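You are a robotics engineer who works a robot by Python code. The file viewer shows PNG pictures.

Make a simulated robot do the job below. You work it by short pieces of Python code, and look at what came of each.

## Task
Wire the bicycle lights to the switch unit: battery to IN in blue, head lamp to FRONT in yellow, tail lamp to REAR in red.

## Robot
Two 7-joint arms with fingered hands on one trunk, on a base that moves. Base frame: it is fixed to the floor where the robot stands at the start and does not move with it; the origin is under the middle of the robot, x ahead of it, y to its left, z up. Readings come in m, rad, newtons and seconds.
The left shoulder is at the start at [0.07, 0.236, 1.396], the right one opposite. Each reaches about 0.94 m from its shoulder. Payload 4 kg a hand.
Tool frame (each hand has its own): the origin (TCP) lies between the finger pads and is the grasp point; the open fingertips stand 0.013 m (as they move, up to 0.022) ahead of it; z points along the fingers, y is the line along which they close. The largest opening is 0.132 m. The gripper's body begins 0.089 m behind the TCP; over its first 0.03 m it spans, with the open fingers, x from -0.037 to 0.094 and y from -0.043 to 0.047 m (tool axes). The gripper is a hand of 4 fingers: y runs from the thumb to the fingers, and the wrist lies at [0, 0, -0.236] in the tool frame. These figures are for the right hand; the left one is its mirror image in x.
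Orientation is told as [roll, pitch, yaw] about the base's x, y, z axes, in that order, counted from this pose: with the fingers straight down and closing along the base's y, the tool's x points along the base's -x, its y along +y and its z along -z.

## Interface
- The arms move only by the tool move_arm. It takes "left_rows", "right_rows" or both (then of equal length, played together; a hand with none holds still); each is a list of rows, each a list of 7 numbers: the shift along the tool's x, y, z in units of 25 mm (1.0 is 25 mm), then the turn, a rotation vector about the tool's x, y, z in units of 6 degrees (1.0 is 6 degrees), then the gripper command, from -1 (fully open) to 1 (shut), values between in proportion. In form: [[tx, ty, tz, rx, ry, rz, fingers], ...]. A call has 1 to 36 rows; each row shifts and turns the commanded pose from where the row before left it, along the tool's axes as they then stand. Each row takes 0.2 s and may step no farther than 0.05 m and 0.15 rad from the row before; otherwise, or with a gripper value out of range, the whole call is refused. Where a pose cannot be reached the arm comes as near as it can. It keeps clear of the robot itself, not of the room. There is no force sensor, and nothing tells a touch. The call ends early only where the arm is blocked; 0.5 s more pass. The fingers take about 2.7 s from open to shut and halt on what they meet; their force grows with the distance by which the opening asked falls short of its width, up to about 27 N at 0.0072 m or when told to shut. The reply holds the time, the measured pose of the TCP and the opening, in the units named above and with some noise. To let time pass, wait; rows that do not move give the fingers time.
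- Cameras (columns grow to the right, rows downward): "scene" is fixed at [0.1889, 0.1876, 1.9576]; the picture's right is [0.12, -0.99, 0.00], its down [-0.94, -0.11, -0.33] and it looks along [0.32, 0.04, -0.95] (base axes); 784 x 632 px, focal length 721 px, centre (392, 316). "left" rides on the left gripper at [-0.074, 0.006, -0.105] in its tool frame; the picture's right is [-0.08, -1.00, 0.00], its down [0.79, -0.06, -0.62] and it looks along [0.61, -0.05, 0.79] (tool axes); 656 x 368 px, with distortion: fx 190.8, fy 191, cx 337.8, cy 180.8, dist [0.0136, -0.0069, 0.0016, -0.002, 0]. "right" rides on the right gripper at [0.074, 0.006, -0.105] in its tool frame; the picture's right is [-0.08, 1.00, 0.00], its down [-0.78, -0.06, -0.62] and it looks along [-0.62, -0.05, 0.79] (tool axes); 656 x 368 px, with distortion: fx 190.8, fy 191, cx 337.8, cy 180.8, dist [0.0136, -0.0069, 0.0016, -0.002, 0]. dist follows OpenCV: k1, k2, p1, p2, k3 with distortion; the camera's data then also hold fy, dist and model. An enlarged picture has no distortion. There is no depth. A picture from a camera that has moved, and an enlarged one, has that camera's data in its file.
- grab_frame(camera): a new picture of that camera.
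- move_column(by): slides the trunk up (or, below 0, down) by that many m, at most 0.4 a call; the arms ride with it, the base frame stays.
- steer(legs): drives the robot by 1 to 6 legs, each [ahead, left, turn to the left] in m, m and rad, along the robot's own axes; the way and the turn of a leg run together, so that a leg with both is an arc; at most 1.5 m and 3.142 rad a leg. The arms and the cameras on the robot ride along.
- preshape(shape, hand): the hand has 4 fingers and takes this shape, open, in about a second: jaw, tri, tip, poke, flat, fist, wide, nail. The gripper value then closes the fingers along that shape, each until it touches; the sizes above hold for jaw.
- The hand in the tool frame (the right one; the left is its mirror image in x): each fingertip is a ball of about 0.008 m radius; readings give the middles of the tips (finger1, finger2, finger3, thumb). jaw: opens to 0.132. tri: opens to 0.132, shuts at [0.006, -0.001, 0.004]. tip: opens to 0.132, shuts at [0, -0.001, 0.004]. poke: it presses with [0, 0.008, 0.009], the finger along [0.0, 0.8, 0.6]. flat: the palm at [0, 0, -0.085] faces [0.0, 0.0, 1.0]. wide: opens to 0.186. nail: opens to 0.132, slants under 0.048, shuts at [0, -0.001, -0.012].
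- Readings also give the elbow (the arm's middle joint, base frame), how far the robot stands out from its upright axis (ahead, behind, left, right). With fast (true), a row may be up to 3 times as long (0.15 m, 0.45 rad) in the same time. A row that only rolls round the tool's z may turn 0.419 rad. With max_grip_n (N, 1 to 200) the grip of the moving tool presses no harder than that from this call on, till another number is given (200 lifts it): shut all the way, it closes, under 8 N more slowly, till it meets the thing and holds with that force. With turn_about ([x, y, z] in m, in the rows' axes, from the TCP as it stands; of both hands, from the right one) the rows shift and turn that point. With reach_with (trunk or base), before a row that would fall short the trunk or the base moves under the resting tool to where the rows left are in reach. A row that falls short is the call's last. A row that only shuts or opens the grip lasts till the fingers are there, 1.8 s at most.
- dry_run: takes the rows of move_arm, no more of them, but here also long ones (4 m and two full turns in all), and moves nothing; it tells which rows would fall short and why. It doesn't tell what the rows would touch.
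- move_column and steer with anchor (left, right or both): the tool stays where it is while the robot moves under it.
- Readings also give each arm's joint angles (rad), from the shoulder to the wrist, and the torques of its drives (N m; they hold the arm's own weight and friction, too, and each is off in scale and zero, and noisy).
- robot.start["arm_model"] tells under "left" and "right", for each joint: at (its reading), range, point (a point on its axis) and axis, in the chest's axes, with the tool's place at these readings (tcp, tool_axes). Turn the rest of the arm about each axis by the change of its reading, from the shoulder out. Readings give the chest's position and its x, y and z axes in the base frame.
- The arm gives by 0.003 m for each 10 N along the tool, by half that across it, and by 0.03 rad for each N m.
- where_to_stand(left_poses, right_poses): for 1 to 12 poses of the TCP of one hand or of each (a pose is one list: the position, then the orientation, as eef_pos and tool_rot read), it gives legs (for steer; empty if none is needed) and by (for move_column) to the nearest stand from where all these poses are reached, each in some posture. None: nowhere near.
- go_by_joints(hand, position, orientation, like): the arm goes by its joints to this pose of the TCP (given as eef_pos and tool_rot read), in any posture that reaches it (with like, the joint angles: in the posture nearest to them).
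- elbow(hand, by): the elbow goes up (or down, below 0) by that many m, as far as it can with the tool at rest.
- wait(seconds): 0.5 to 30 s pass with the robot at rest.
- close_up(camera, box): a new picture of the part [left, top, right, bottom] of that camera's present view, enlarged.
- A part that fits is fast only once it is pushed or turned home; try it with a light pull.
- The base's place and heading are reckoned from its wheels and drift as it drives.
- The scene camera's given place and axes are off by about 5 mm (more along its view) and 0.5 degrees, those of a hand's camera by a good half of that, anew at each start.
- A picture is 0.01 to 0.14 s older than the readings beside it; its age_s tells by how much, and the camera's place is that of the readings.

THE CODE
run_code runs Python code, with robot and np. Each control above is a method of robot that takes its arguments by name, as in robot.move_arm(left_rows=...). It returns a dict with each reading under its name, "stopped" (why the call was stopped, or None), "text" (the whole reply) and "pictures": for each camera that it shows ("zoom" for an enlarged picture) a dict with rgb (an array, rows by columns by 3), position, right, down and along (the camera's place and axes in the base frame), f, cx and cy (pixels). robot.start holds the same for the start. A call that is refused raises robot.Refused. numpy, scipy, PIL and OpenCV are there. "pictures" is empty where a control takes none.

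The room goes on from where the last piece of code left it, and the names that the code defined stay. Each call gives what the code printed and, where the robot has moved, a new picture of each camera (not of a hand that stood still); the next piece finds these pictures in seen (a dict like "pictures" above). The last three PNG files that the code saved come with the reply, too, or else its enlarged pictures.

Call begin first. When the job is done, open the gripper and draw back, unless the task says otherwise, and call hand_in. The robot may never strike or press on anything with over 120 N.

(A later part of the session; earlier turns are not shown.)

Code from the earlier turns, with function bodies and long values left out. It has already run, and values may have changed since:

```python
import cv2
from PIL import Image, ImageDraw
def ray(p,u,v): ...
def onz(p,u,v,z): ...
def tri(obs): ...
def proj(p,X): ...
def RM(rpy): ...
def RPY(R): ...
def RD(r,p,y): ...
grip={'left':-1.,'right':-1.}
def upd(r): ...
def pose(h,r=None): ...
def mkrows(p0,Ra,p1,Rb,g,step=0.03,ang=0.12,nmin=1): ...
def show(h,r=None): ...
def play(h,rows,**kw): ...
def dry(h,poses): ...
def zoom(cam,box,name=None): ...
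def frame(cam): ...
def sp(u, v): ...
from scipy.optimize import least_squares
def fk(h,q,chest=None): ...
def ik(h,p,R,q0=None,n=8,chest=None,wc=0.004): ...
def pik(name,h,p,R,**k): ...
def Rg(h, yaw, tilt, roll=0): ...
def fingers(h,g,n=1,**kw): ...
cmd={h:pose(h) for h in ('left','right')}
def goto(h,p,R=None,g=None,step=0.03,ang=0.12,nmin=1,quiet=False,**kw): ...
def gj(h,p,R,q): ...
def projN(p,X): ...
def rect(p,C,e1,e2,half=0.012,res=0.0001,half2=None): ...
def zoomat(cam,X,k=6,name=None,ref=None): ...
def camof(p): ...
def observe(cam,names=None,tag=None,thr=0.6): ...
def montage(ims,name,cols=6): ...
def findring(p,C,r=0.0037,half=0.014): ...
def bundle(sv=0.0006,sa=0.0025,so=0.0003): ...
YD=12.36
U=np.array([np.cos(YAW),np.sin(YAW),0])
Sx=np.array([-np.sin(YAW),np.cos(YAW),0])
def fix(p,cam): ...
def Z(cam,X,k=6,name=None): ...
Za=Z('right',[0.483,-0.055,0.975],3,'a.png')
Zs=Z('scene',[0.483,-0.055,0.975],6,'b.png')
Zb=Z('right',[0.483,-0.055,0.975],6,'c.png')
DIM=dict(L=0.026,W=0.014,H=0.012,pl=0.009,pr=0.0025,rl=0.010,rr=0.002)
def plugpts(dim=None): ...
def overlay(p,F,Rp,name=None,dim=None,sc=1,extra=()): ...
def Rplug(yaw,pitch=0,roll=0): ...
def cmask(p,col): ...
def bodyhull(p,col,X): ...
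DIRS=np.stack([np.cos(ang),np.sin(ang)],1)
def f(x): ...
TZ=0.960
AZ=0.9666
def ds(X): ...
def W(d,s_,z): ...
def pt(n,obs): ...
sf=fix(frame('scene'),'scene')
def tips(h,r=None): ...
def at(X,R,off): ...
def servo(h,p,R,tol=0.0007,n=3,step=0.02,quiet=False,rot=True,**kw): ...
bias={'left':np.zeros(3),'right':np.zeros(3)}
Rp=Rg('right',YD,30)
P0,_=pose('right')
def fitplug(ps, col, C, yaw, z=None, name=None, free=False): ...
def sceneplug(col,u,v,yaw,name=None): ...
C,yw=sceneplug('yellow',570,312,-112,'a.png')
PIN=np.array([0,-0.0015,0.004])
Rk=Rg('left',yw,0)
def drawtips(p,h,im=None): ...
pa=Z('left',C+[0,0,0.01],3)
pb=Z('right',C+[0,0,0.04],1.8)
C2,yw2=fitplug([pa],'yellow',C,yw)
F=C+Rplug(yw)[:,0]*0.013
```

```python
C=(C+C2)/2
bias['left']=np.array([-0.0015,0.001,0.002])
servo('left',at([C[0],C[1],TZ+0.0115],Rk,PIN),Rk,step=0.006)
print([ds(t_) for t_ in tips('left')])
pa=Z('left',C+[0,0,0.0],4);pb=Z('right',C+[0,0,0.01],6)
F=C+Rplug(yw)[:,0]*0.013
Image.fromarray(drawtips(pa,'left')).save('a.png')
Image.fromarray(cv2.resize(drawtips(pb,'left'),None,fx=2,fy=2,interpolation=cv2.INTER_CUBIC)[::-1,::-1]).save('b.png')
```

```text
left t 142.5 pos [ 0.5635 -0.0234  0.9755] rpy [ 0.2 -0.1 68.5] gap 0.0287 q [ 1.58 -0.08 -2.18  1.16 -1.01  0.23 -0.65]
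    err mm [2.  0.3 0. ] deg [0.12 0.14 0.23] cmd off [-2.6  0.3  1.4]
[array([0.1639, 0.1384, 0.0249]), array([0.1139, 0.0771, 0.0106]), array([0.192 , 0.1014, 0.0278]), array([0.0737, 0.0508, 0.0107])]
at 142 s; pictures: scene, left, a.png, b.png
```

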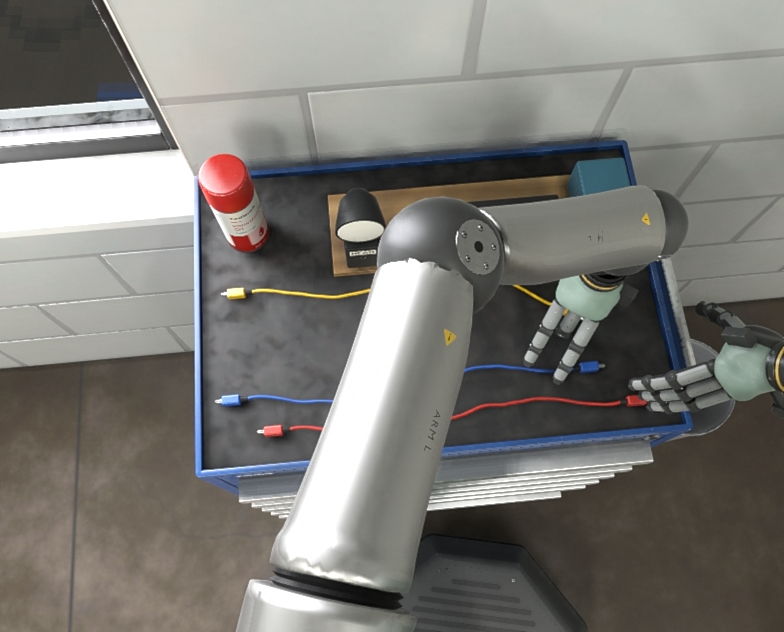

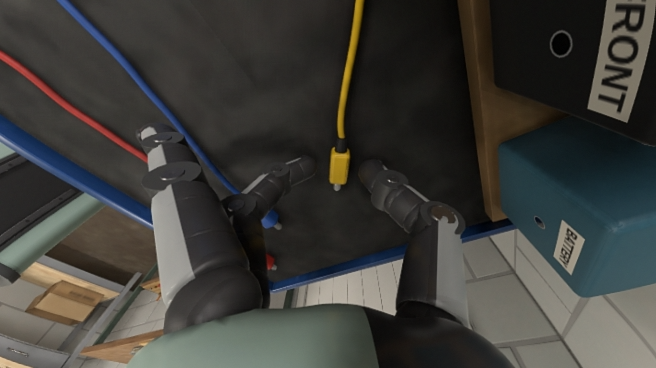

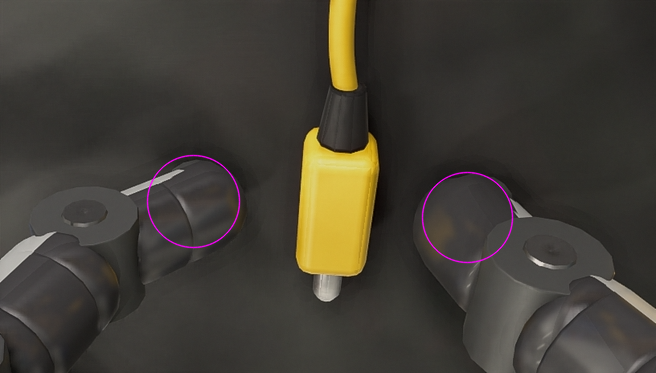

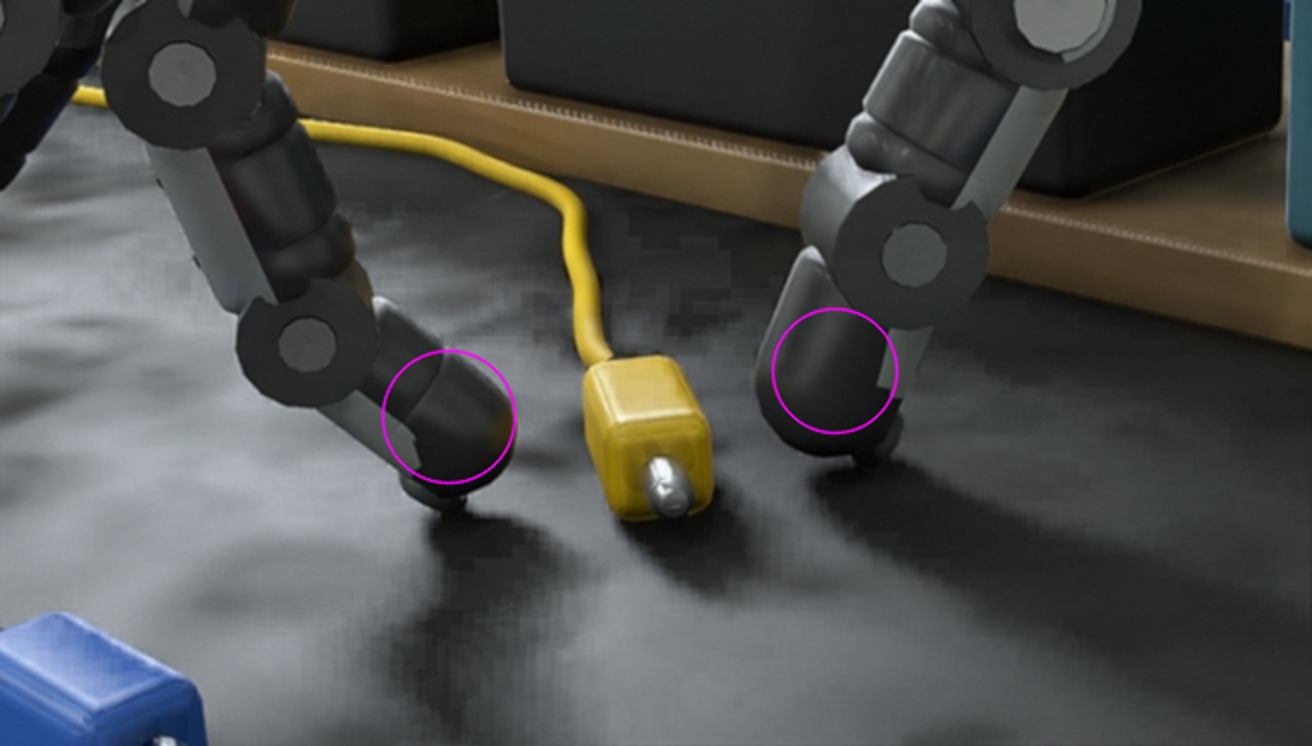

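```python
def up2(p,h=None,sc=2):
    im=p['rgb'] if h is None else drawtips(p,h)
    if p.get('cam')!='scene': im=im[::-1,::-1]
    return cv2.resize(np.ascontiguousarray(im),None,fx=sc,fy=sc,interpolation=cv2.INTER_CUBIC)
def save(im,n): Image.fromarray(im).save(n)
fingers('left',1,n=2,max_grip_n=15)
save(up2(Z('right',C+[0,0,0.01],6),'left'),'a.png')
goto('left',cmd['left'][0]+[0,0,0.025],step=0.006)
save(up2(Z('right',C+[0,0,0.03],6),'left'),'b.png')
save(up2(Z('left',C+[0,0,0.025],4),'left',1),'c.png')
```

```text
left t 144.4 pos [ 0.5635 -0.0233  0.9754] rpy [ 0.2 -0.1 68.5] gap 0.0098 q [ 1.58 -0.08 -2.18  1.16 -1.    0.23 -0.65]
  tips [[-0.023, 0.0878, -0.0014], [0.0002, 0.0117, 0.0044], [0.0231, 0.0887, -0.0011], [0.0003, -0.0116, 0.0037]]
left t 145.8 pos [ 0.5626 -0.0242  1.0003] rpy [ 0.1 -0.1 68.6] gap 0.0098 q [ 1.62 -0.06 -2.15  1.21 -1.04  0.24 -0.63]
    err mm [ 3.7 -0.7 -1.6] deg [0.1  0.09 0.34]
at 146 s; pictures: scene, left, a.png, b.png, c.png
```

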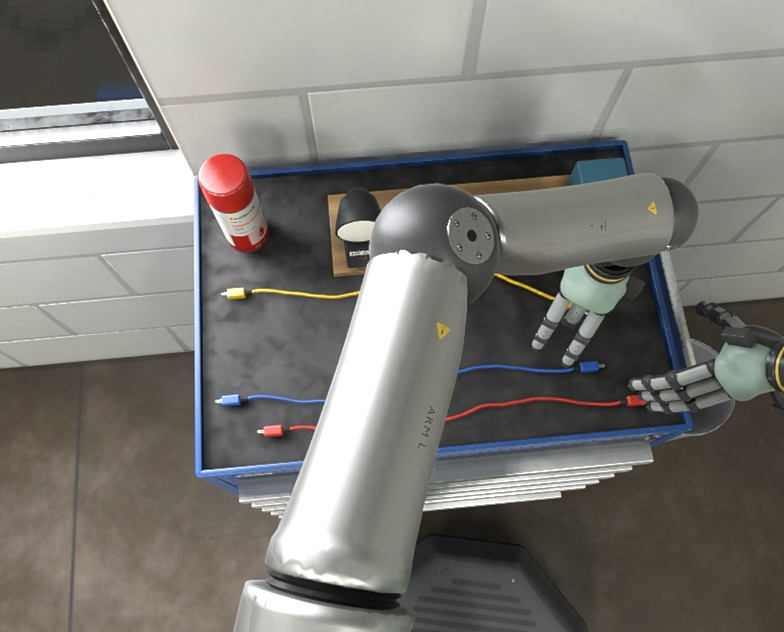

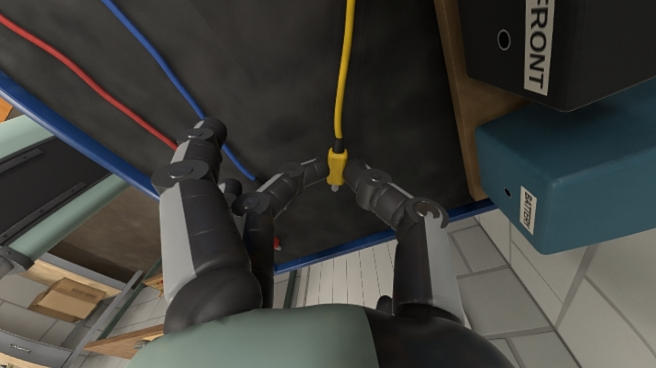

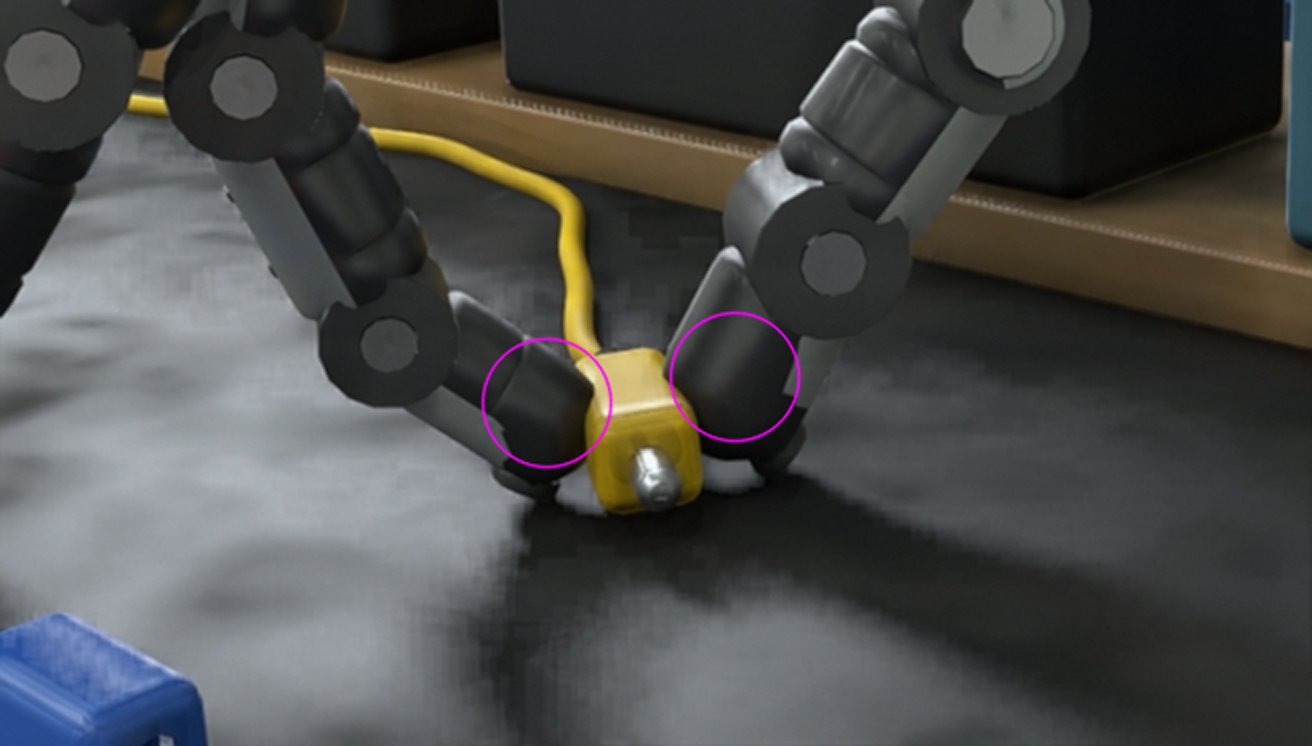

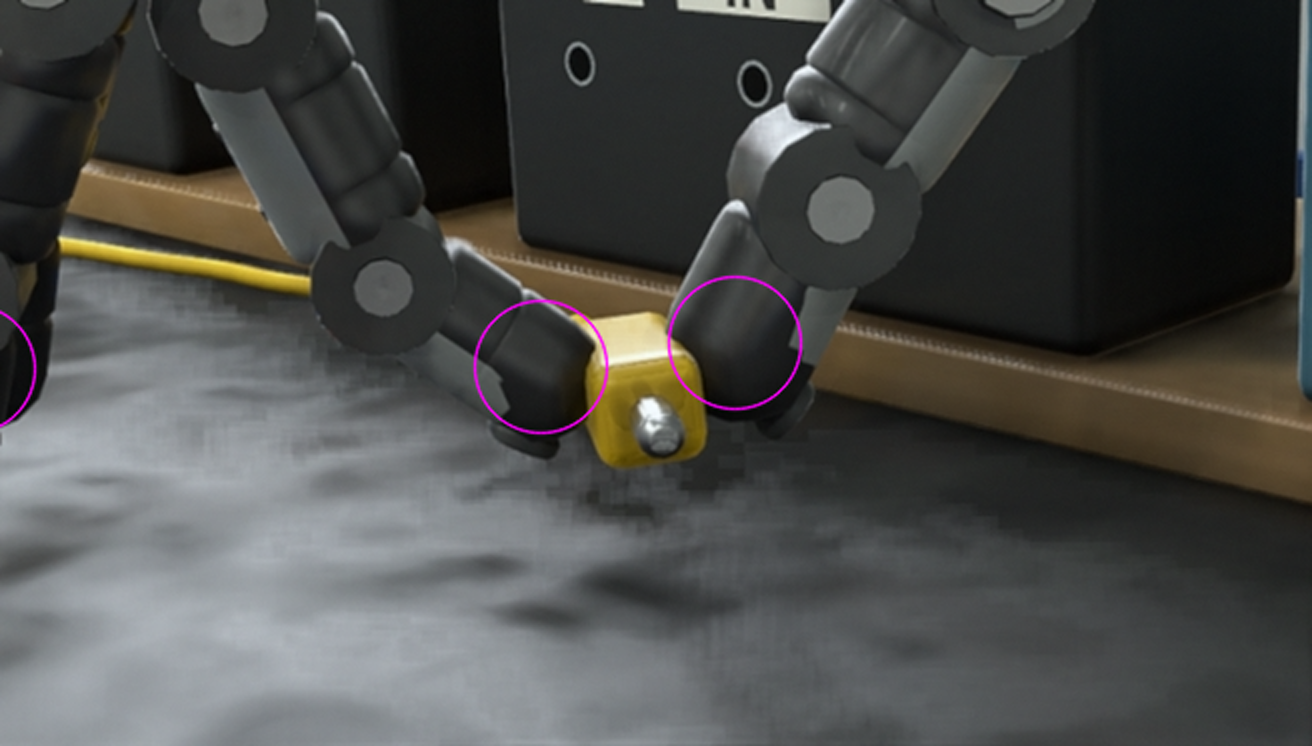

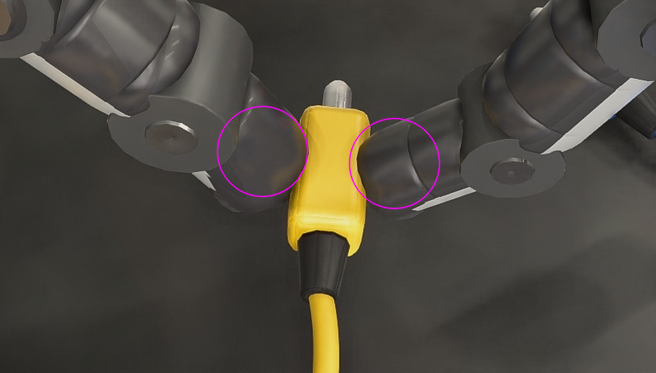

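```python
goto('right',[0.50,-0.18,1.08],Rg('right',50,25))
Rs=Rg('left',5,0)
goto('left',at(W(0.10,0.10,1.005),Rg('left',-80,0),PIN),Rg('left',-80,0),step=0.015)
goto('left',at(W(0.10,0.22,1.005),Rg('left',-30,0),PIN),Rg('left',-30,0),step=0.015)
goto('left',at(W(0.085,0.28,1.0),Rs,PIN),Rs,step=0.015)
```

```text
right t 147.5 pos [ 0.502  -0.1828  1.0793] rpy [ -0.2 -25.   49.8] gap 0.1312 q [ 1.76  0.99 -2.1   2.13 -0.77 -0.19  0.16]
    err mm [ 2.  -2.8 -0.7] deg [-0.15 -0.15 -0.25]
left t 149.0 pos [0.5508 0.0093 1.0056] rpy [ -0.1  -0.2 100.1] gap 0.0098 q [ 1.57  0.08 -2.03  1.31 -1.13  0.1  -0.13]
    err mm [ 2.1 -1.  -3.4] deg [ 0.19 -0.08  0.1 ]
left t 151.4 pos [0.5264 0.1259 1.0073] rpy [ -0.3  -0.2 150.1] gap 0.0098 q [ 1.51  0.44 -1.89  1.6  -1.23 -0.07  0.63]
    err mm [ 2.6 -0.6 -1.7] deg [0.33 0.01 0.11]
left t 153.1 pos [0.5289 0.1872 1.0025] rpy [  -0.3    0.  -175.1] gap 0.0099 q [ 1.49  0.6  -1.85  1.63 -1.25 -0.09  1.11]
    err mm [ 2.5 -0.9 -1.5] deg [ 0.29  0.02 -0.1 ]
at 153 s; pictures: scene, right, left
```

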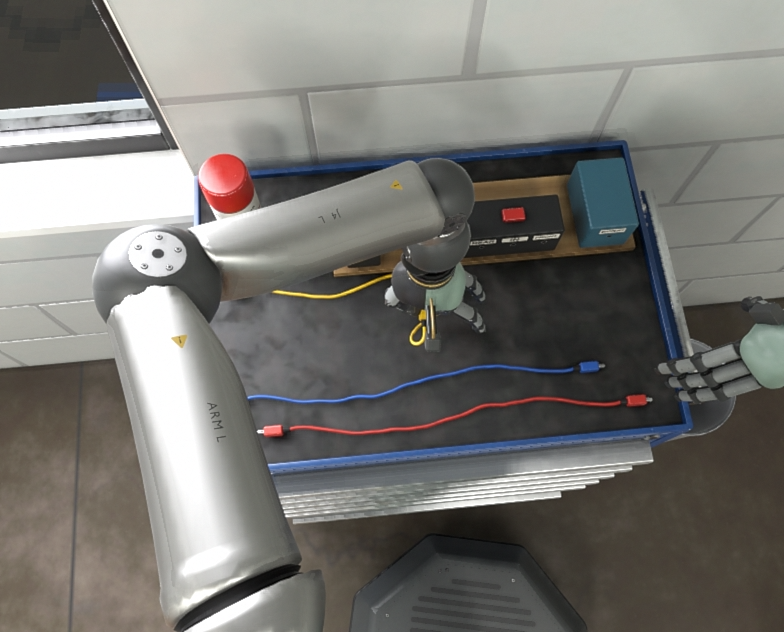

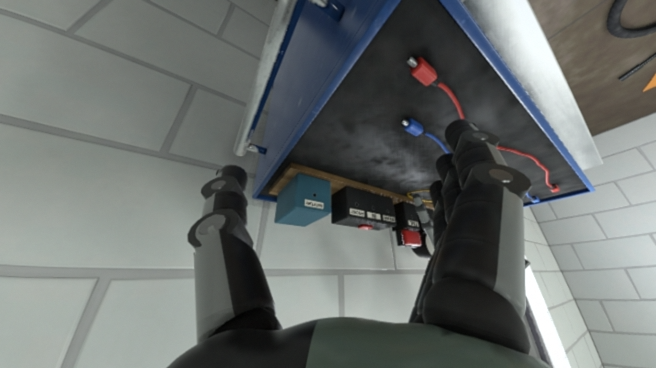

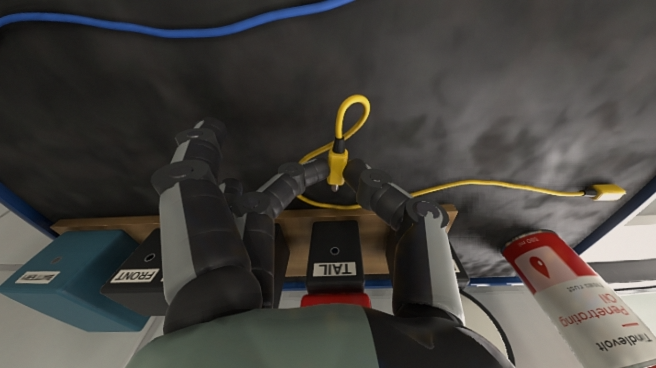

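```python
Rs=Rg('left',15,0)
goto('left',at(W(0.095,0.345,1.0),Rs,PIN),Rs,step=0.01)
goto('left',at(W(0.09,0.335,0.985),Rs,PIN),Rs,step=0.01)
save(up2(Z('left',W(0.09,0.335,0.975),2),None,1),'a.png')
```

```text
left t 155.1 pos [0.505  0.2476 1.0022] rpy [  -0.2    0.2 -164.8] gap 0.0099 q [ 1.47  0.78 -1.83  1.74 -1.26 -0.13  1.22]
    err mm [ 2.  -1.9 -1.8] deg [ 0.28 -0.16  0.22]
left t 155.8 pos [0.5125 0.2393 0.9885] rpy [  -0.2    0.2 -164.8] gap 0.0099 q [ 1.46  0.73 -1.86  1.69 -1.22 -0.13  1.21]
    err mm [ 2.5 -1.5 -0.5] deg [ 0.28 -0.16  0.22]
at 156 s; pictures: scene, left, a.png
```

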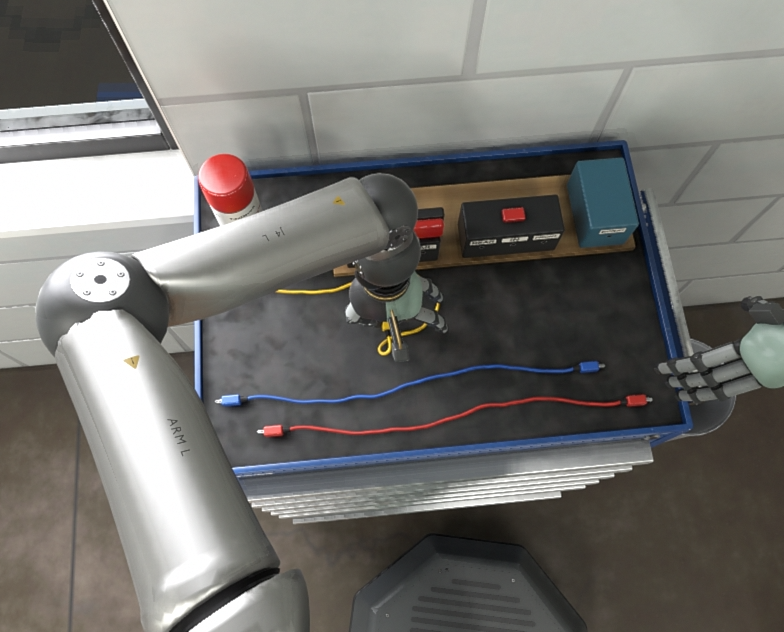

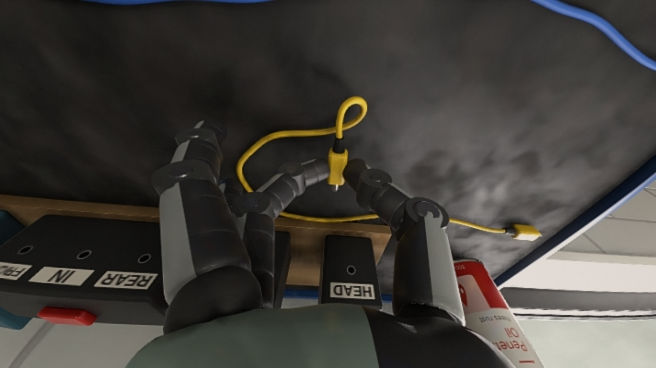

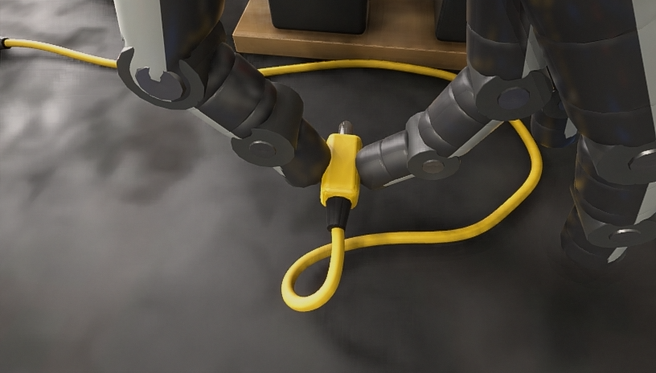

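```python
goto('left',at(W(0.075,0.305,0.985),Rs,PIN),Rs,step=0.01)
servo('left',at(W(0.075,0.305,TZ+0.012),Rs,PIN),Rs,step=0.005,n=1)
fingers('left',1,n=2,max_grip_n=200)
fingers('left',0.93,n=2)
fingers('left',0.87,n=2)
fingers('left',0.6,n=2)
goto('left',cmd['left'][0]+[0,0,0.04],step=0.01)
save(up2(Z('left',W(0.075,0.305,0.97),2),None,1),'a.png')
goto('left',[0.42,0.40,1.14],Rg('left',-20,10))
for th in (0,10,20,25):
    pik('blueR %d'%th,'right',at([0.4856,-0.054,0.971],Rg('right',-77.5,th),PIN),Rg('right',-77.5,th),n=6)
```

```text
left t 157.0 pos [0.5328 0.2118 0.9871] rpy [  -0.2    0.2 -164.8] gap 0.0099 q [ 1.45  0.64 -1.84  1.59 -1.23 -0.11  1.22]
    err mm [ 1.7 -2.9 -1.9] deg [ 0.28 -0.16  0.22]
left t 158.6 pos [0.5299 0.2147 0.9762] rpy [  -0.2    0.2 -164.8] gap 0.0099 q [ 1.43  0.64 -1.85  1.58 -1.21 -0.13  1.21]
    err mm [-1.2  0.   0.2] deg [ 0.28 -0.16  0.22] cmd off [-2.3  1.1  2.5]
left t 159.1 pos [0.5299 0.2148 0.9762] rpy [  -0.2    0.2 -164.8] gap 0.01 q [ 1.43  0.64 -1.85  1.58 -1.21 -0.13  1.21]
  tips [[-0.0228, 0.0786, 0.0045], [-0.0002, 0.012, 0.0035], [0.0225, 0.0791, 0.0047], [-0.0006, -0.012, 0.0032]]
left t 159.9 pos [0.5299 0.2148 0.9762] rpy [  -0.2    0.2 -164.8] gap 0.0099 q [ 1.43  0.64 -1.85  1.58 -1.21 -0.13  1.21]
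  tips [[-0.0228, 0.0786, 0.0045], [-0.0002, 0.012, 0.0035], [0.0225, 0.0791, 0.0047], [-0.0006, -0.012, 0.0032]]
left t 160.8 pos [0.5299 0.2147 0.9762] rpy [  -0.2    0.2 -164.8] gap 0.0095 q [ 1.43  0.64 -1.85  1.58 -1.21 -0.13  1.21]
  tips [[-0.0228, 0.0773, 0.0028], [-0.0002, 0.012, 0.0035], [0.0225, 0.0791, 0.0047], [-0.0005, -0.0142, 0.004]]
left t 162.7 pos [0.5299 0.2148 0.9762] rpy [  -0.2    0.2 -164.8] gap 0.0279 q [ 1.43  0.64 -1.85  1.58 -1.21 -0.13  1.21]
  tips [[-0.0228, 0.1006, -0.0104], [0.0002, 0.0211, 0.0051], [0.0233, 0.0993, -0.0098], [0.0007, -0.0234, 0.0032]]
left t 164.0 pos [0.5315 0.2143 1.0168] rpy [  -0.2    0.3 -164.8] gap 0.0279 q [ 1.49  0.67 -1.81  1.65 -1.29 -0.09  1.24]
    err mm [ 2.7 -1.5 -1.7] deg [ 0.3  -0.22  0.22]
left t 167.0 pos [0.4215 0.3977 1.14  ] rpy [ -0.1   9.8 159.9] gap 0.0279 q [ 1.73  1.47 -1.73  2.18 -1.4  -0.05  0.36]
    err mm [ 1.5 -2.3  0. ] deg [ 0.12  0.17 -0.08]
blueR 0 right 
    margin 0.29 [ 1.46  0.27 -1.94  1.58 -1.18 -0.11  2.66] elbow [ 0.41 -0.3   1.4 ]
    margin 0.07 [ 0.26 -0.   -0.57  1.69  0.39 -1.94 -0.03] elbow [ 0.19 -0.22  1.12]
blueR 10 right 
    margin 0.04 [ 0.33  0.05 -0.71  1.65  0.25 -1.97  0.22] elbow [ 0.21 -0.23  1.13]
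blueR 20 right none
blueR 25 right none
at 167 s; pictures: scene, left, a.png
```

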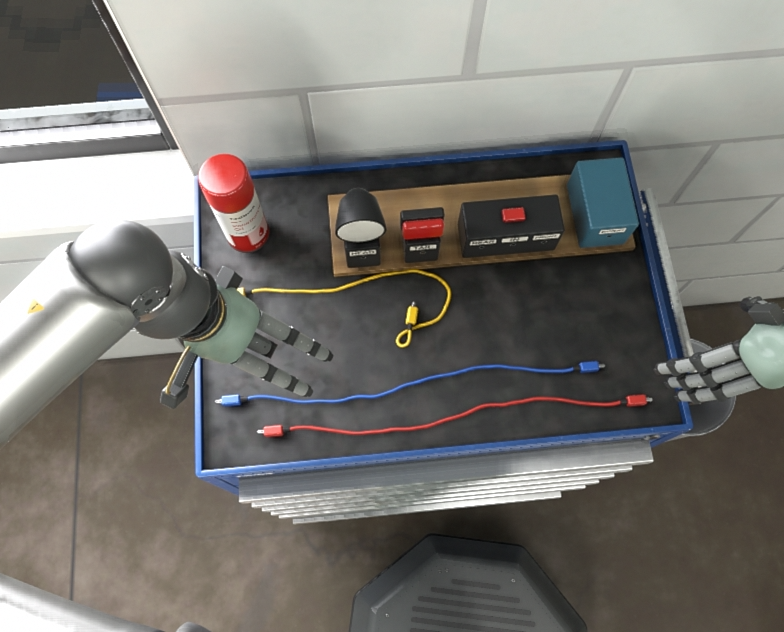

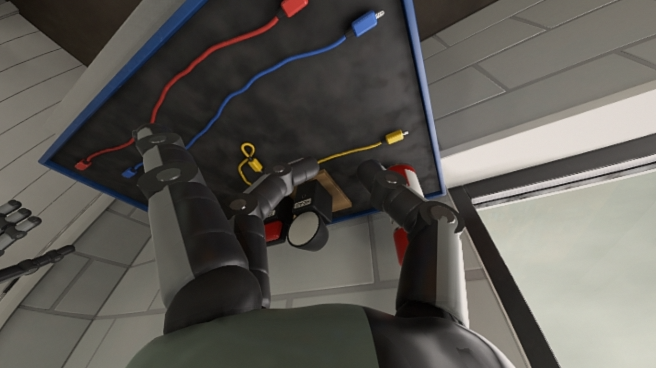

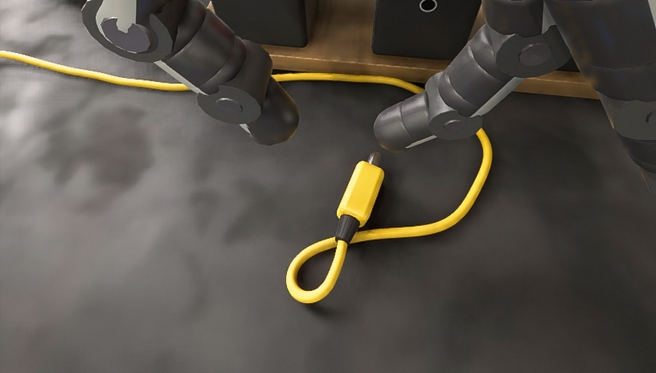

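```python
DIM.update(W=0.014,H=0.012,rr=0.0025);AZ=0.9662
def hover(h,col,C,yw,tilt,back=0.0,roll=0,hh=0.03,name='a.png',refit=True):
    R=Rg(h,yw,tilt,roll);G=C-Rplug(yw)[:,0]*back
    servo(h,at([G[0],G[1],TZ+hh],R,PIN),R,n=2,tol=0.001)
    bias[h]=cmd[h][0]-pose(h)[0]
    p=Z(h,C,3)
    if refit: C,yw=fitplug([p],col,C,yw)
    save(np.ascontiguousarray(drawtips(p,h,overlay(p,C+Rplug(yw)[:,0]*0.013,Rplug(yw)))[::-1,::-1]),name)
    return C,yw
def descend(h,C,yw,tilt,back=0.0,roll=0,hz=0.0112):
    R=Rg(h,yw,tilt,roll);G=C-Rplug(yw)[:,0]*back
    servo(h,at([G[0],G[1],TZ+hz+0.004],R,PIN),R,n=2,step=0.006,quiet=True)
    e=at([G[0],G[1],TZ+hz],R,PIN)-pose(h)[0]
    goto(h,cmd[h][0]+e*[0.5,0.5,1],R,step=0.002,quiet=True);show(h)
    print('  pinch at',ds(pose(h)[0]+pose(h)[1]@PIN),'want',ds([G[0],G[1],TZ+hz]),'tips h',[round(ds(t_)[2],4) for t_ in tips(h)])
C,yw=sceneplug('blue',589,366,-78)
upd(robot.preshape(shape='tip',hand='right'));grip['right']=0.55
R=Rg('right',yw,0)
r=dry('right',[([0.49,-0.10,1.08],Rg('right',-10,0)),(at(C+[0,0,0.08],R,PIN),R),(at(C,R,PIN),R)])
if 'every row' in r['text']:
    goto('right',[0.49,-0.10,1.08],Rg('right',-10,0));goto('right',at(C+[0,0,0.08],R,PIN),R)
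    C2,yw2=hover('right','blue',C,yw,0)
```

```text
plug blue C [ 0.4844 -0.0543  0.9662] dsh [0.1782 0.0508 0.0062] yaw -77.3 res 1.86
10 every row is in reach
right fingertips at the last pose, as now bent (base frame): [[0.579, -0.01, 0.981], [0.556, -0.039, 0.965], [0.589, -0.055, 0.981], [0.411, -0.071, 0.967]]
right t 171.2 pos [ 0.4927 -0.1018  1.0808] rpy [  0.1   0.  -10.2] gap 0.0309 q [ 1.7   0.44 -1.92  1.82 -1.25  0.04  1.54]
    err mm [ 2.7 -1.8  0.8] deg [ 0.06 -0.01 -0.2 ]
right t 173.8 pos [ 0.4885 -0.055   1.0487] rpy [  0.   -0.2 -77.3] gap 0.031 q [ 1.66  0.3  -1.95  1.74 -1.22  0.02  2.78]
    err mm [ 2.7 -1.  -1.5] deg [-0.22 -0.05 -0.1 ]
right t 176.2 pos [ 0.4858 -0.0525  0.9941] rpy [ -0.1  -0.2 -77.3] gap 0.031 q [ 1.55  0.27 -1.99  1.65 -1.15 -0.05  2.72]
    err mm [-0.   1.5  0.1] deg [-0.18  0.02 -0.1 ] cmd off [-0.6  1.5  1.3]
plug blue C [ 0.4835 -0.0551  0.9662] dsh [0.1792 0.0501 0.0062] yaw -78.2 res 3.47
at 176 s; pictures: scene, right, a.png
```

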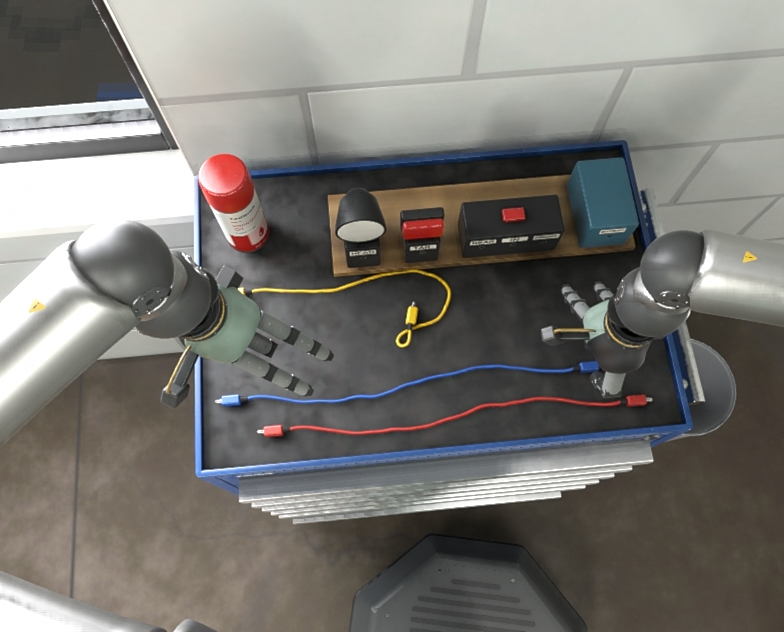

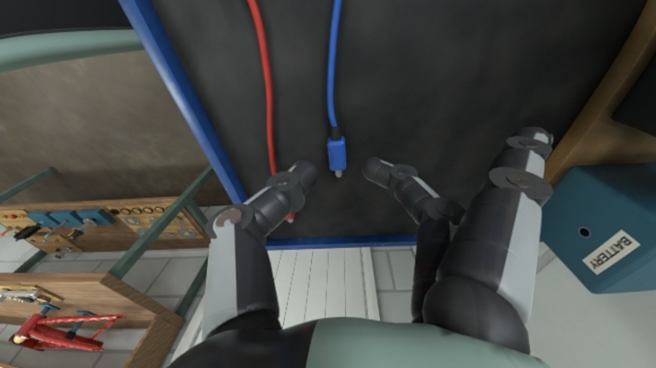

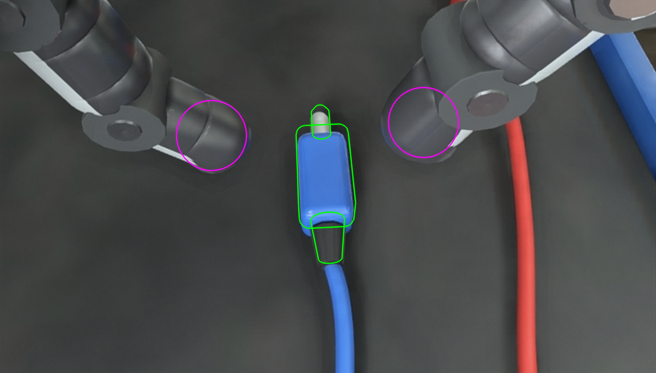

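```python
def hull2(p,col,C):
    a=p['rgb'].astype(np.float32);sat=cmask(p,col)/(a.max(2)+20)
    m=(sat>0.25).astype(np.uint8)
    sc=p['f']/np.linalg.norm(C-p['position']);k=int(sc*0.0075)|1
    core=cv2.morphologyEx(m,cv2.MORPH_OPEN,cv2.getStructuringElement(cv2.MORPH_ELLIPSE,(k,k)))
    n,lab,stt,cen=cv2.connectedComponentsWithStats(core);u,v=projN(p,C)
    j=1+np.argmin(np.hypot(cen[1:,0]-u,cen[1:,1]-v))
    k2=int(sc*0.009)|1
    mm=cv2.dilate((lab==j).astype(np.uint8),cv2.getStructuringElement(cv2.MORPH_ELLIPSE,(k2,k2)))&cv2.morphologyEx(m,cv2.MORPH_OPEN,np.ones((3,3)))
    n,l2=cv2.connectedComponents(mm);jj=np.bincount(l2[lab==j]).argmax()
    ys,xs=np.nonzero(l2==jj)
    return cv2.convexHull(np.stack([xs,ys],1).astype(np.int32))[:,0].astype(float)+0.5
Zc=Z('right',C,5)
ims=[Za,Zs,Zb,Zc];hs=[hull2(p,'blue',C) for p in ims]
def f(x):
    dim=dict(DIM,L=x[4],W=x[5],H=x[6],rr=x[7]);b=plugpts(dim)[0]@Rplug(x[3]*1000).T+x[:3];res=[]
    for k,(p,h) in enumerate(zip(ims,hs)):
        res.append(((projN(p,b)+x[8+2*k:10+2*k]*1000)@DIRS.T).max(0)-(h@DIRS.T).max(0)-0.5)
    return np.r_[np.concatenate(res),x[8:]*300]
s_=least_squares(f,np.r_[C+Rplug(yw)[:,0]*0.013,-0.078,0.026,0.013,0.013,0.002,np.zeros(8)],x_scale=0.001,loss='soft_l1');x=s_.x;print(x*1000,np.abs(s_.fun).mean())
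def fitplug(ps,col,C,yaw,z=None,name=None,free=False):
    z=z or AZ;C=np.array([C[0],C[1],z]);hs=[hull2(p,col,C) for p in ps]
    B=plugpts()[0]+[DIM['L']/2,0,0]
    def f(x):
        b=B@Rplug(x[2]*1000).T+[x[0],x[1],z+(x[3] if free else 0)]
        return np.r_[np.concatenate([(projN(p,b)@DIRS.T).max(0)-(h@DIRS.T).max(0)-0.5 for p,h in zip(ps,hs)]),x[3]]
    s_=least_squares(f,[C[0],C[1],yaw/1000,0],x_scale=0.001,loss='soft_l1');x=s_.x
    C=np.array([x[0],x[1],z+(x[3] if free else 0)]);yaw=x[2]*1000;Rp=Rplug(yaw);F=C+Rp[:,0]*DIM['L']/2
    print('plug',col,'C',C,'dsh',ds(C),'yaw %.1f'%yaw,'res %.2f'%np.abs(s_.fun).mean())
    if name: montage([overlay(p,F,Rp) for p in ps],name,cols=2)
    return C,yaw
DIM.update(L=x[4],W=x[5],H=x[6],rr=x[7])
C2,yw2=fitplug([Zc],'blue',C,yw,name='a.png')
```

```text
[486.3064 -67.6013 966.1802 -77.9605  26.5338  13.6503  13.072    3.2204  -4.2081   5.9589  -2.8786  -2.7612  -7.4088   1.2337  -0.0917 -10.9542] 0.47721463912586143
plug blue C [ 0.4832 -0.0527  0.9662] dsh [0.1789 0.0525 0.0062] yaw -77.9 res 0.96
at 176 s; pictures: a.png
```

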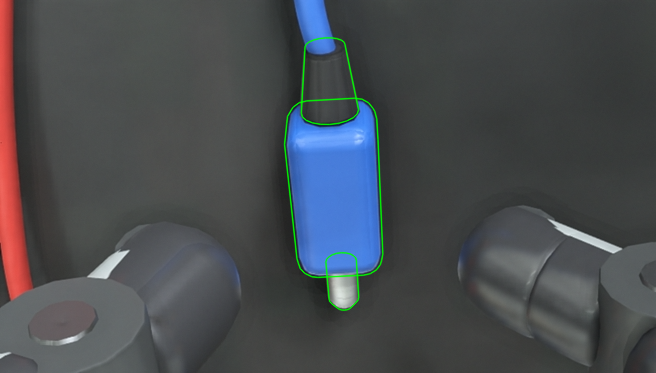

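```python
DIM.update(L=0.026,W=0.013,H=0.013,rr=0.003);AZ=0.9662
C=np.array([0.4836,-0.0535,AZ]);yw=-77.8
descend('right',C,yw,0,hz=0.0108)
fingers('right',1,n=2,max_grip_n=12)
goto('right',cmd['right'][0]+[0,0,0.02],step=0.006)
save(up2(Z('right',pose('right')[0],4),'right',1),'a.png')
```

```text
right t 179.1 pos [ 0.4847 -0.0545  0.9762] rpy [ -0.2  -0.2 -77.9] gap 0.031 q [ 1.52  0.26 -2.    1.62 -1.13 -0.08  2.71]
  pinch at [0.1794 0.0505 0.0122] want [0.1788 0.0517 0.0108] tips h [np.float64(0.0269), np.float64(0.011), np.float64(0.0263), np.float64(0.0125)]
right t 180.8 pos [ 0.4848 -0.0544  0.9761] rpy [ -0.2  -0.2 -77.9] gap 0.011 q [ 1.52  0.26 -2.    1.62 -1.13 -0.08  2.71]
  tips [[0.0238, 0.0929, -0.0041], [-0.0001, 0.0111, 0.0047], [-0.0226, 0.0927, -0.004], [0.0001, -0.0151, 0.003]]
right t 182.0 pos [ 0.4851 -0.0535  0.9957] rpy [ -0.1  -0.2 -77.9] gap 0.0105 q [ 1.55  0.28 -1.97  1.66 -1.17 -0.06  2.73]
    err mm [ 1.2 -0.5 -0.6] deg [-0.24  0.01 -0.07]
at 182 s; pictures: scene, right, a.png
```

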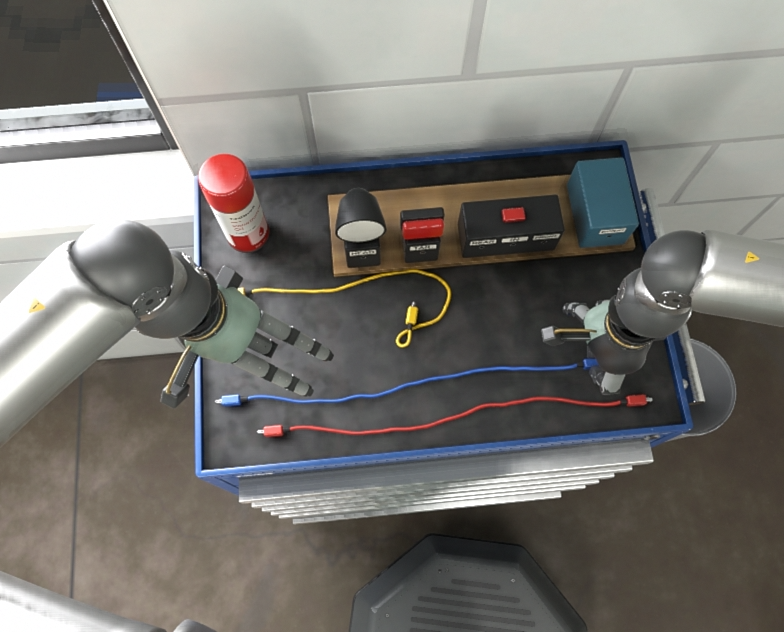

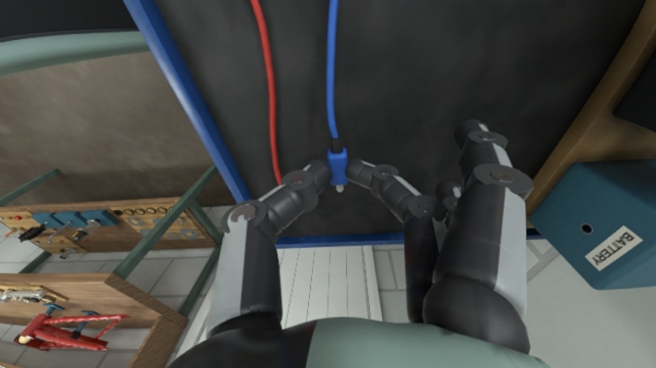

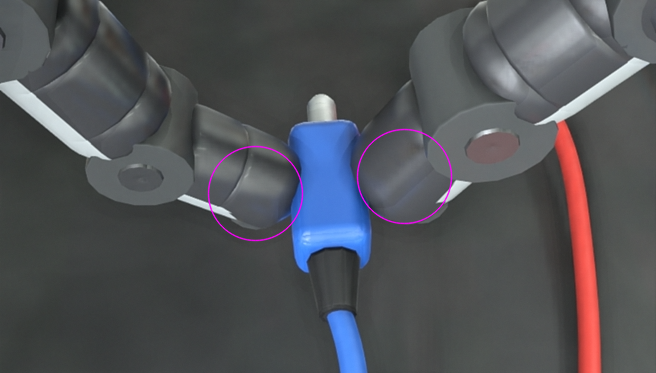

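```python
def setdown(h,X,R,hz=0.0122,up=0.05):
    X=np.array(X,float)
    goto(h,at([X[0],X[1],TZ+0.022],R,PIN)+bias[h],R,step=0.01,quiet=True)
    e=at([X[0],X[1],TZ+hz],R,PIN)-pose(h)[0]
    goto(h,cmd[h][0]+e*[0.5,0.5,1],R,step=0.004)
    fingers(h,0.58,n=2)
    goto(h,cmd[h][0]+[0,0,up],step=0.012,quiet=True)
Rs=Rg('right',-15,0)
goto('right',at(W(0.14,0.055,0.995),Rg('right',-30,0),PIN),Rg('right',-30,0),step=0.012)
goto('right',at(W(0.095,0.06,0.99),Rs,PIN),Rs,step=0.012)
setdown('right',W(0.095,0.06,0),Rs)
goto('right',W(0.13,-0.12,1.07),Rg('right',40,15),g=-1)
upd(robot.preshape(shape='jaw',hand='right'))
C,yw=fitplug([Z('scene',W(0.095,0.06,AZ))],'blue',W(0.095,0.06,AZ),-15,name='a.png')
```

```text
right t 184.2 pos [ 0.5221 -0.0422  0.9981] rpy [ -0.1   0.  -30.2] gap 0.0105 q [ 1.64  0.18 -2.11  1.52 -1.04  0.09  1.88]
    err mm [ 0.6 -1.5 -0.9] deg [-0.1   0.06 -0.19]
right t 185.5 pos [ 0.5657 -0.0272  0.9935] rpy [ -0.1  -0.1 -15.6] gap 0.0105 q [ 1.64  0.07 -2.17  1.31 -1.    0.21  1.55]
    err mm [ 1.7 -1.2 -0.5] deg [-0.09 -0.1  -0.64]
right t 187.2 pos [ 0.5642 -0.0266  0.9765] rpy [ -0.2   0.1 -15.2] gap 0.0101 q [ 1.63  0.04 -2.22  1.29 -0.95  0.22  1.57]
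    err mm [ 1.4 -1.4 -0.9] deg [-0.21  0.11 -0.18]
right t 188.7 pos [ 0.5646 -0.0267  0.9766] rpy [ -0.1   0.1 -15.2] gap 0.0295 q [ 1.63  0.04 -2.22  1.29 -0.95  0.22  1.56]
  tips [[0.0224, 0.0985, -0.0085], [0.0003, 0.0208, 0.0055], [-0.0228, 0.1005, -0.0112], [0.0004, -0.0238, 0.0033]]
right t 192.5 pos [ 0.5674 -0.2154  1.0708] rpy [ -0.5 -15.2  39.9] gap 0.132 q [ 1.83  0.77 -2.18  1.82 -0.87 -0.02  0.32]
    err mm [-0.6 -4.6  0.8] deg [-0.26 -0.46 -0.2 ]
plug blue C [ 0.564  -0.0321  0.9662] dsh [0.0956 0.0554 0.0062] yaw -23.5 res 1.43
at 193 s; pictures: scene, right, a.png
```

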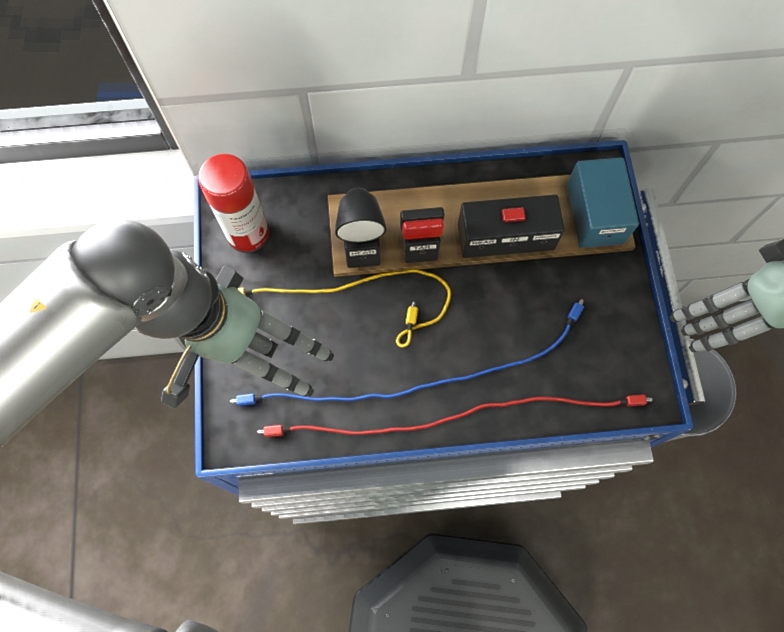

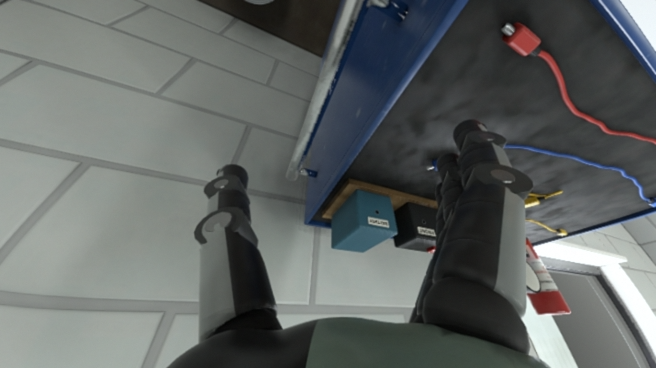

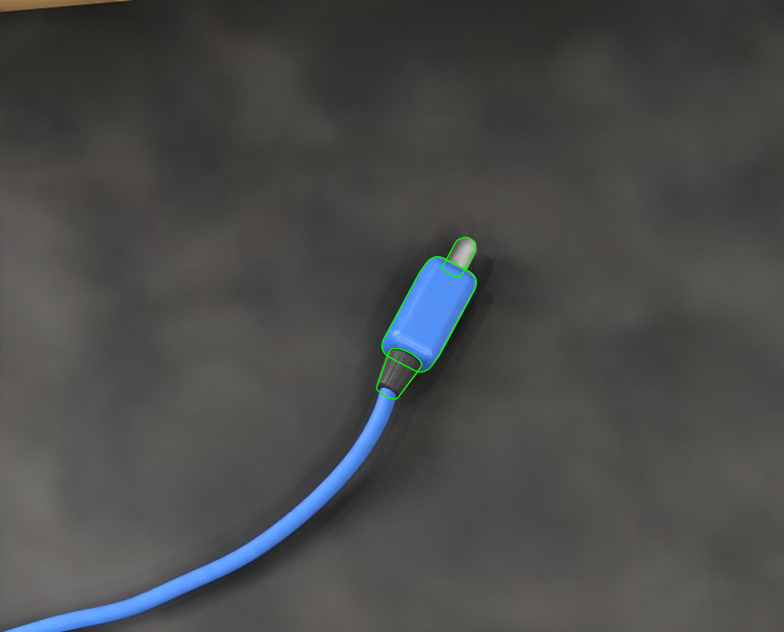

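```python
Ro=Rg('right',80,42)
dry('right',[(W(0.075,-0.165,1.03),Ro)])
goto('right',W(0.075,-0.165,1.03),Ro)
grip['left']=0.55
R=Rg('left',yw,22)
r=dry('left',[([0.48,0.15,1.10],Rg('left',-20,20)),(at(C+[0,0,0.07],R,PIN),R),(at(C,R,PIN),R),(W(0.04,0,1.01),Rg('left',YD,22,-15)),(W(0.015,0,1.01),Rg('left',YD,22,-15))])
if 'every row' in r['text']:
    goto('left',[0.48,0.15,1.10],Rg('left',-20,20));goto('left',at(C+[0,0,0.07],R,PIN),R)
    C2,yw2=hover('left','blue',C,yw,22,back=0.002)
```

```text
3 every row is in reach
right fingertips at the last pose, as now bent (base frame): [[0.556, -0.242, 1.012], [0.56, -0.225, 1.027], [0.561, -0.208, 1.042], [0.708, -0.252, 1.027]]
right t 195.7 pos [ 0.6322 -0.2459  1.0291] rpy [  0.1 -41.6  79.6] gap 0.132 q [ 1.54  0.82 -2.16  1.25 -0.41  0.69 -0.65]
    err mm [ 0.9 -2.9 -0.9] deg [-0.39  0.11 -0.38]
12 every row is in reach
left fingertips at the last pose, as now bent (base frame): [[0.653, -0.167, 1.035], [0.663, -0.088, 1.01], [0.693, -0.156, 1.056], [0.653, -0.046, 1.0]]
left t 198.6 pos [0.4824 0.1476 1.0994] rpy [ -0.2  19.8 160.1] gap 0.031 q [ 1.61  0.78 -1.78  2.21 -1.23 -0.4   1.03]
    err mm [ 2.4 -2.4 -0.6] deg [0.23 0.16 0.2 ]
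left t 200.6 pos [ 0.5646 -0.0344  1.038 ] rpy [ -0.3  21.9 156.5] gap 0.031 q [ 1.47  0.23 -1.8   1.63 -1.1  -0.43  0.93]
    err mm [ 2.6 -1.5 -1.9] deg [ 0.27 -0.05  0.1 ]
left t 202.7 pos [ 0.5602 -0.0325  0.9931] rpy [ -0.3  22.  156.6] gap 0.031 q [ 1.41  0.22 -1.86  1.59 -1.01 -0.47  0.88]
    err mm [-0.  -0.4 -0.6] deg [ 0.24 -0.11  0.21] cmd off [-2.7  1.3  1.4]
plug blue C [ 0.5637 -0.0319  0.9662] dsh [0.0959 0.0556 0.0062] yaw -23.8 res 1.46
at 203 s; pictures: scene, right, left, a.png
```

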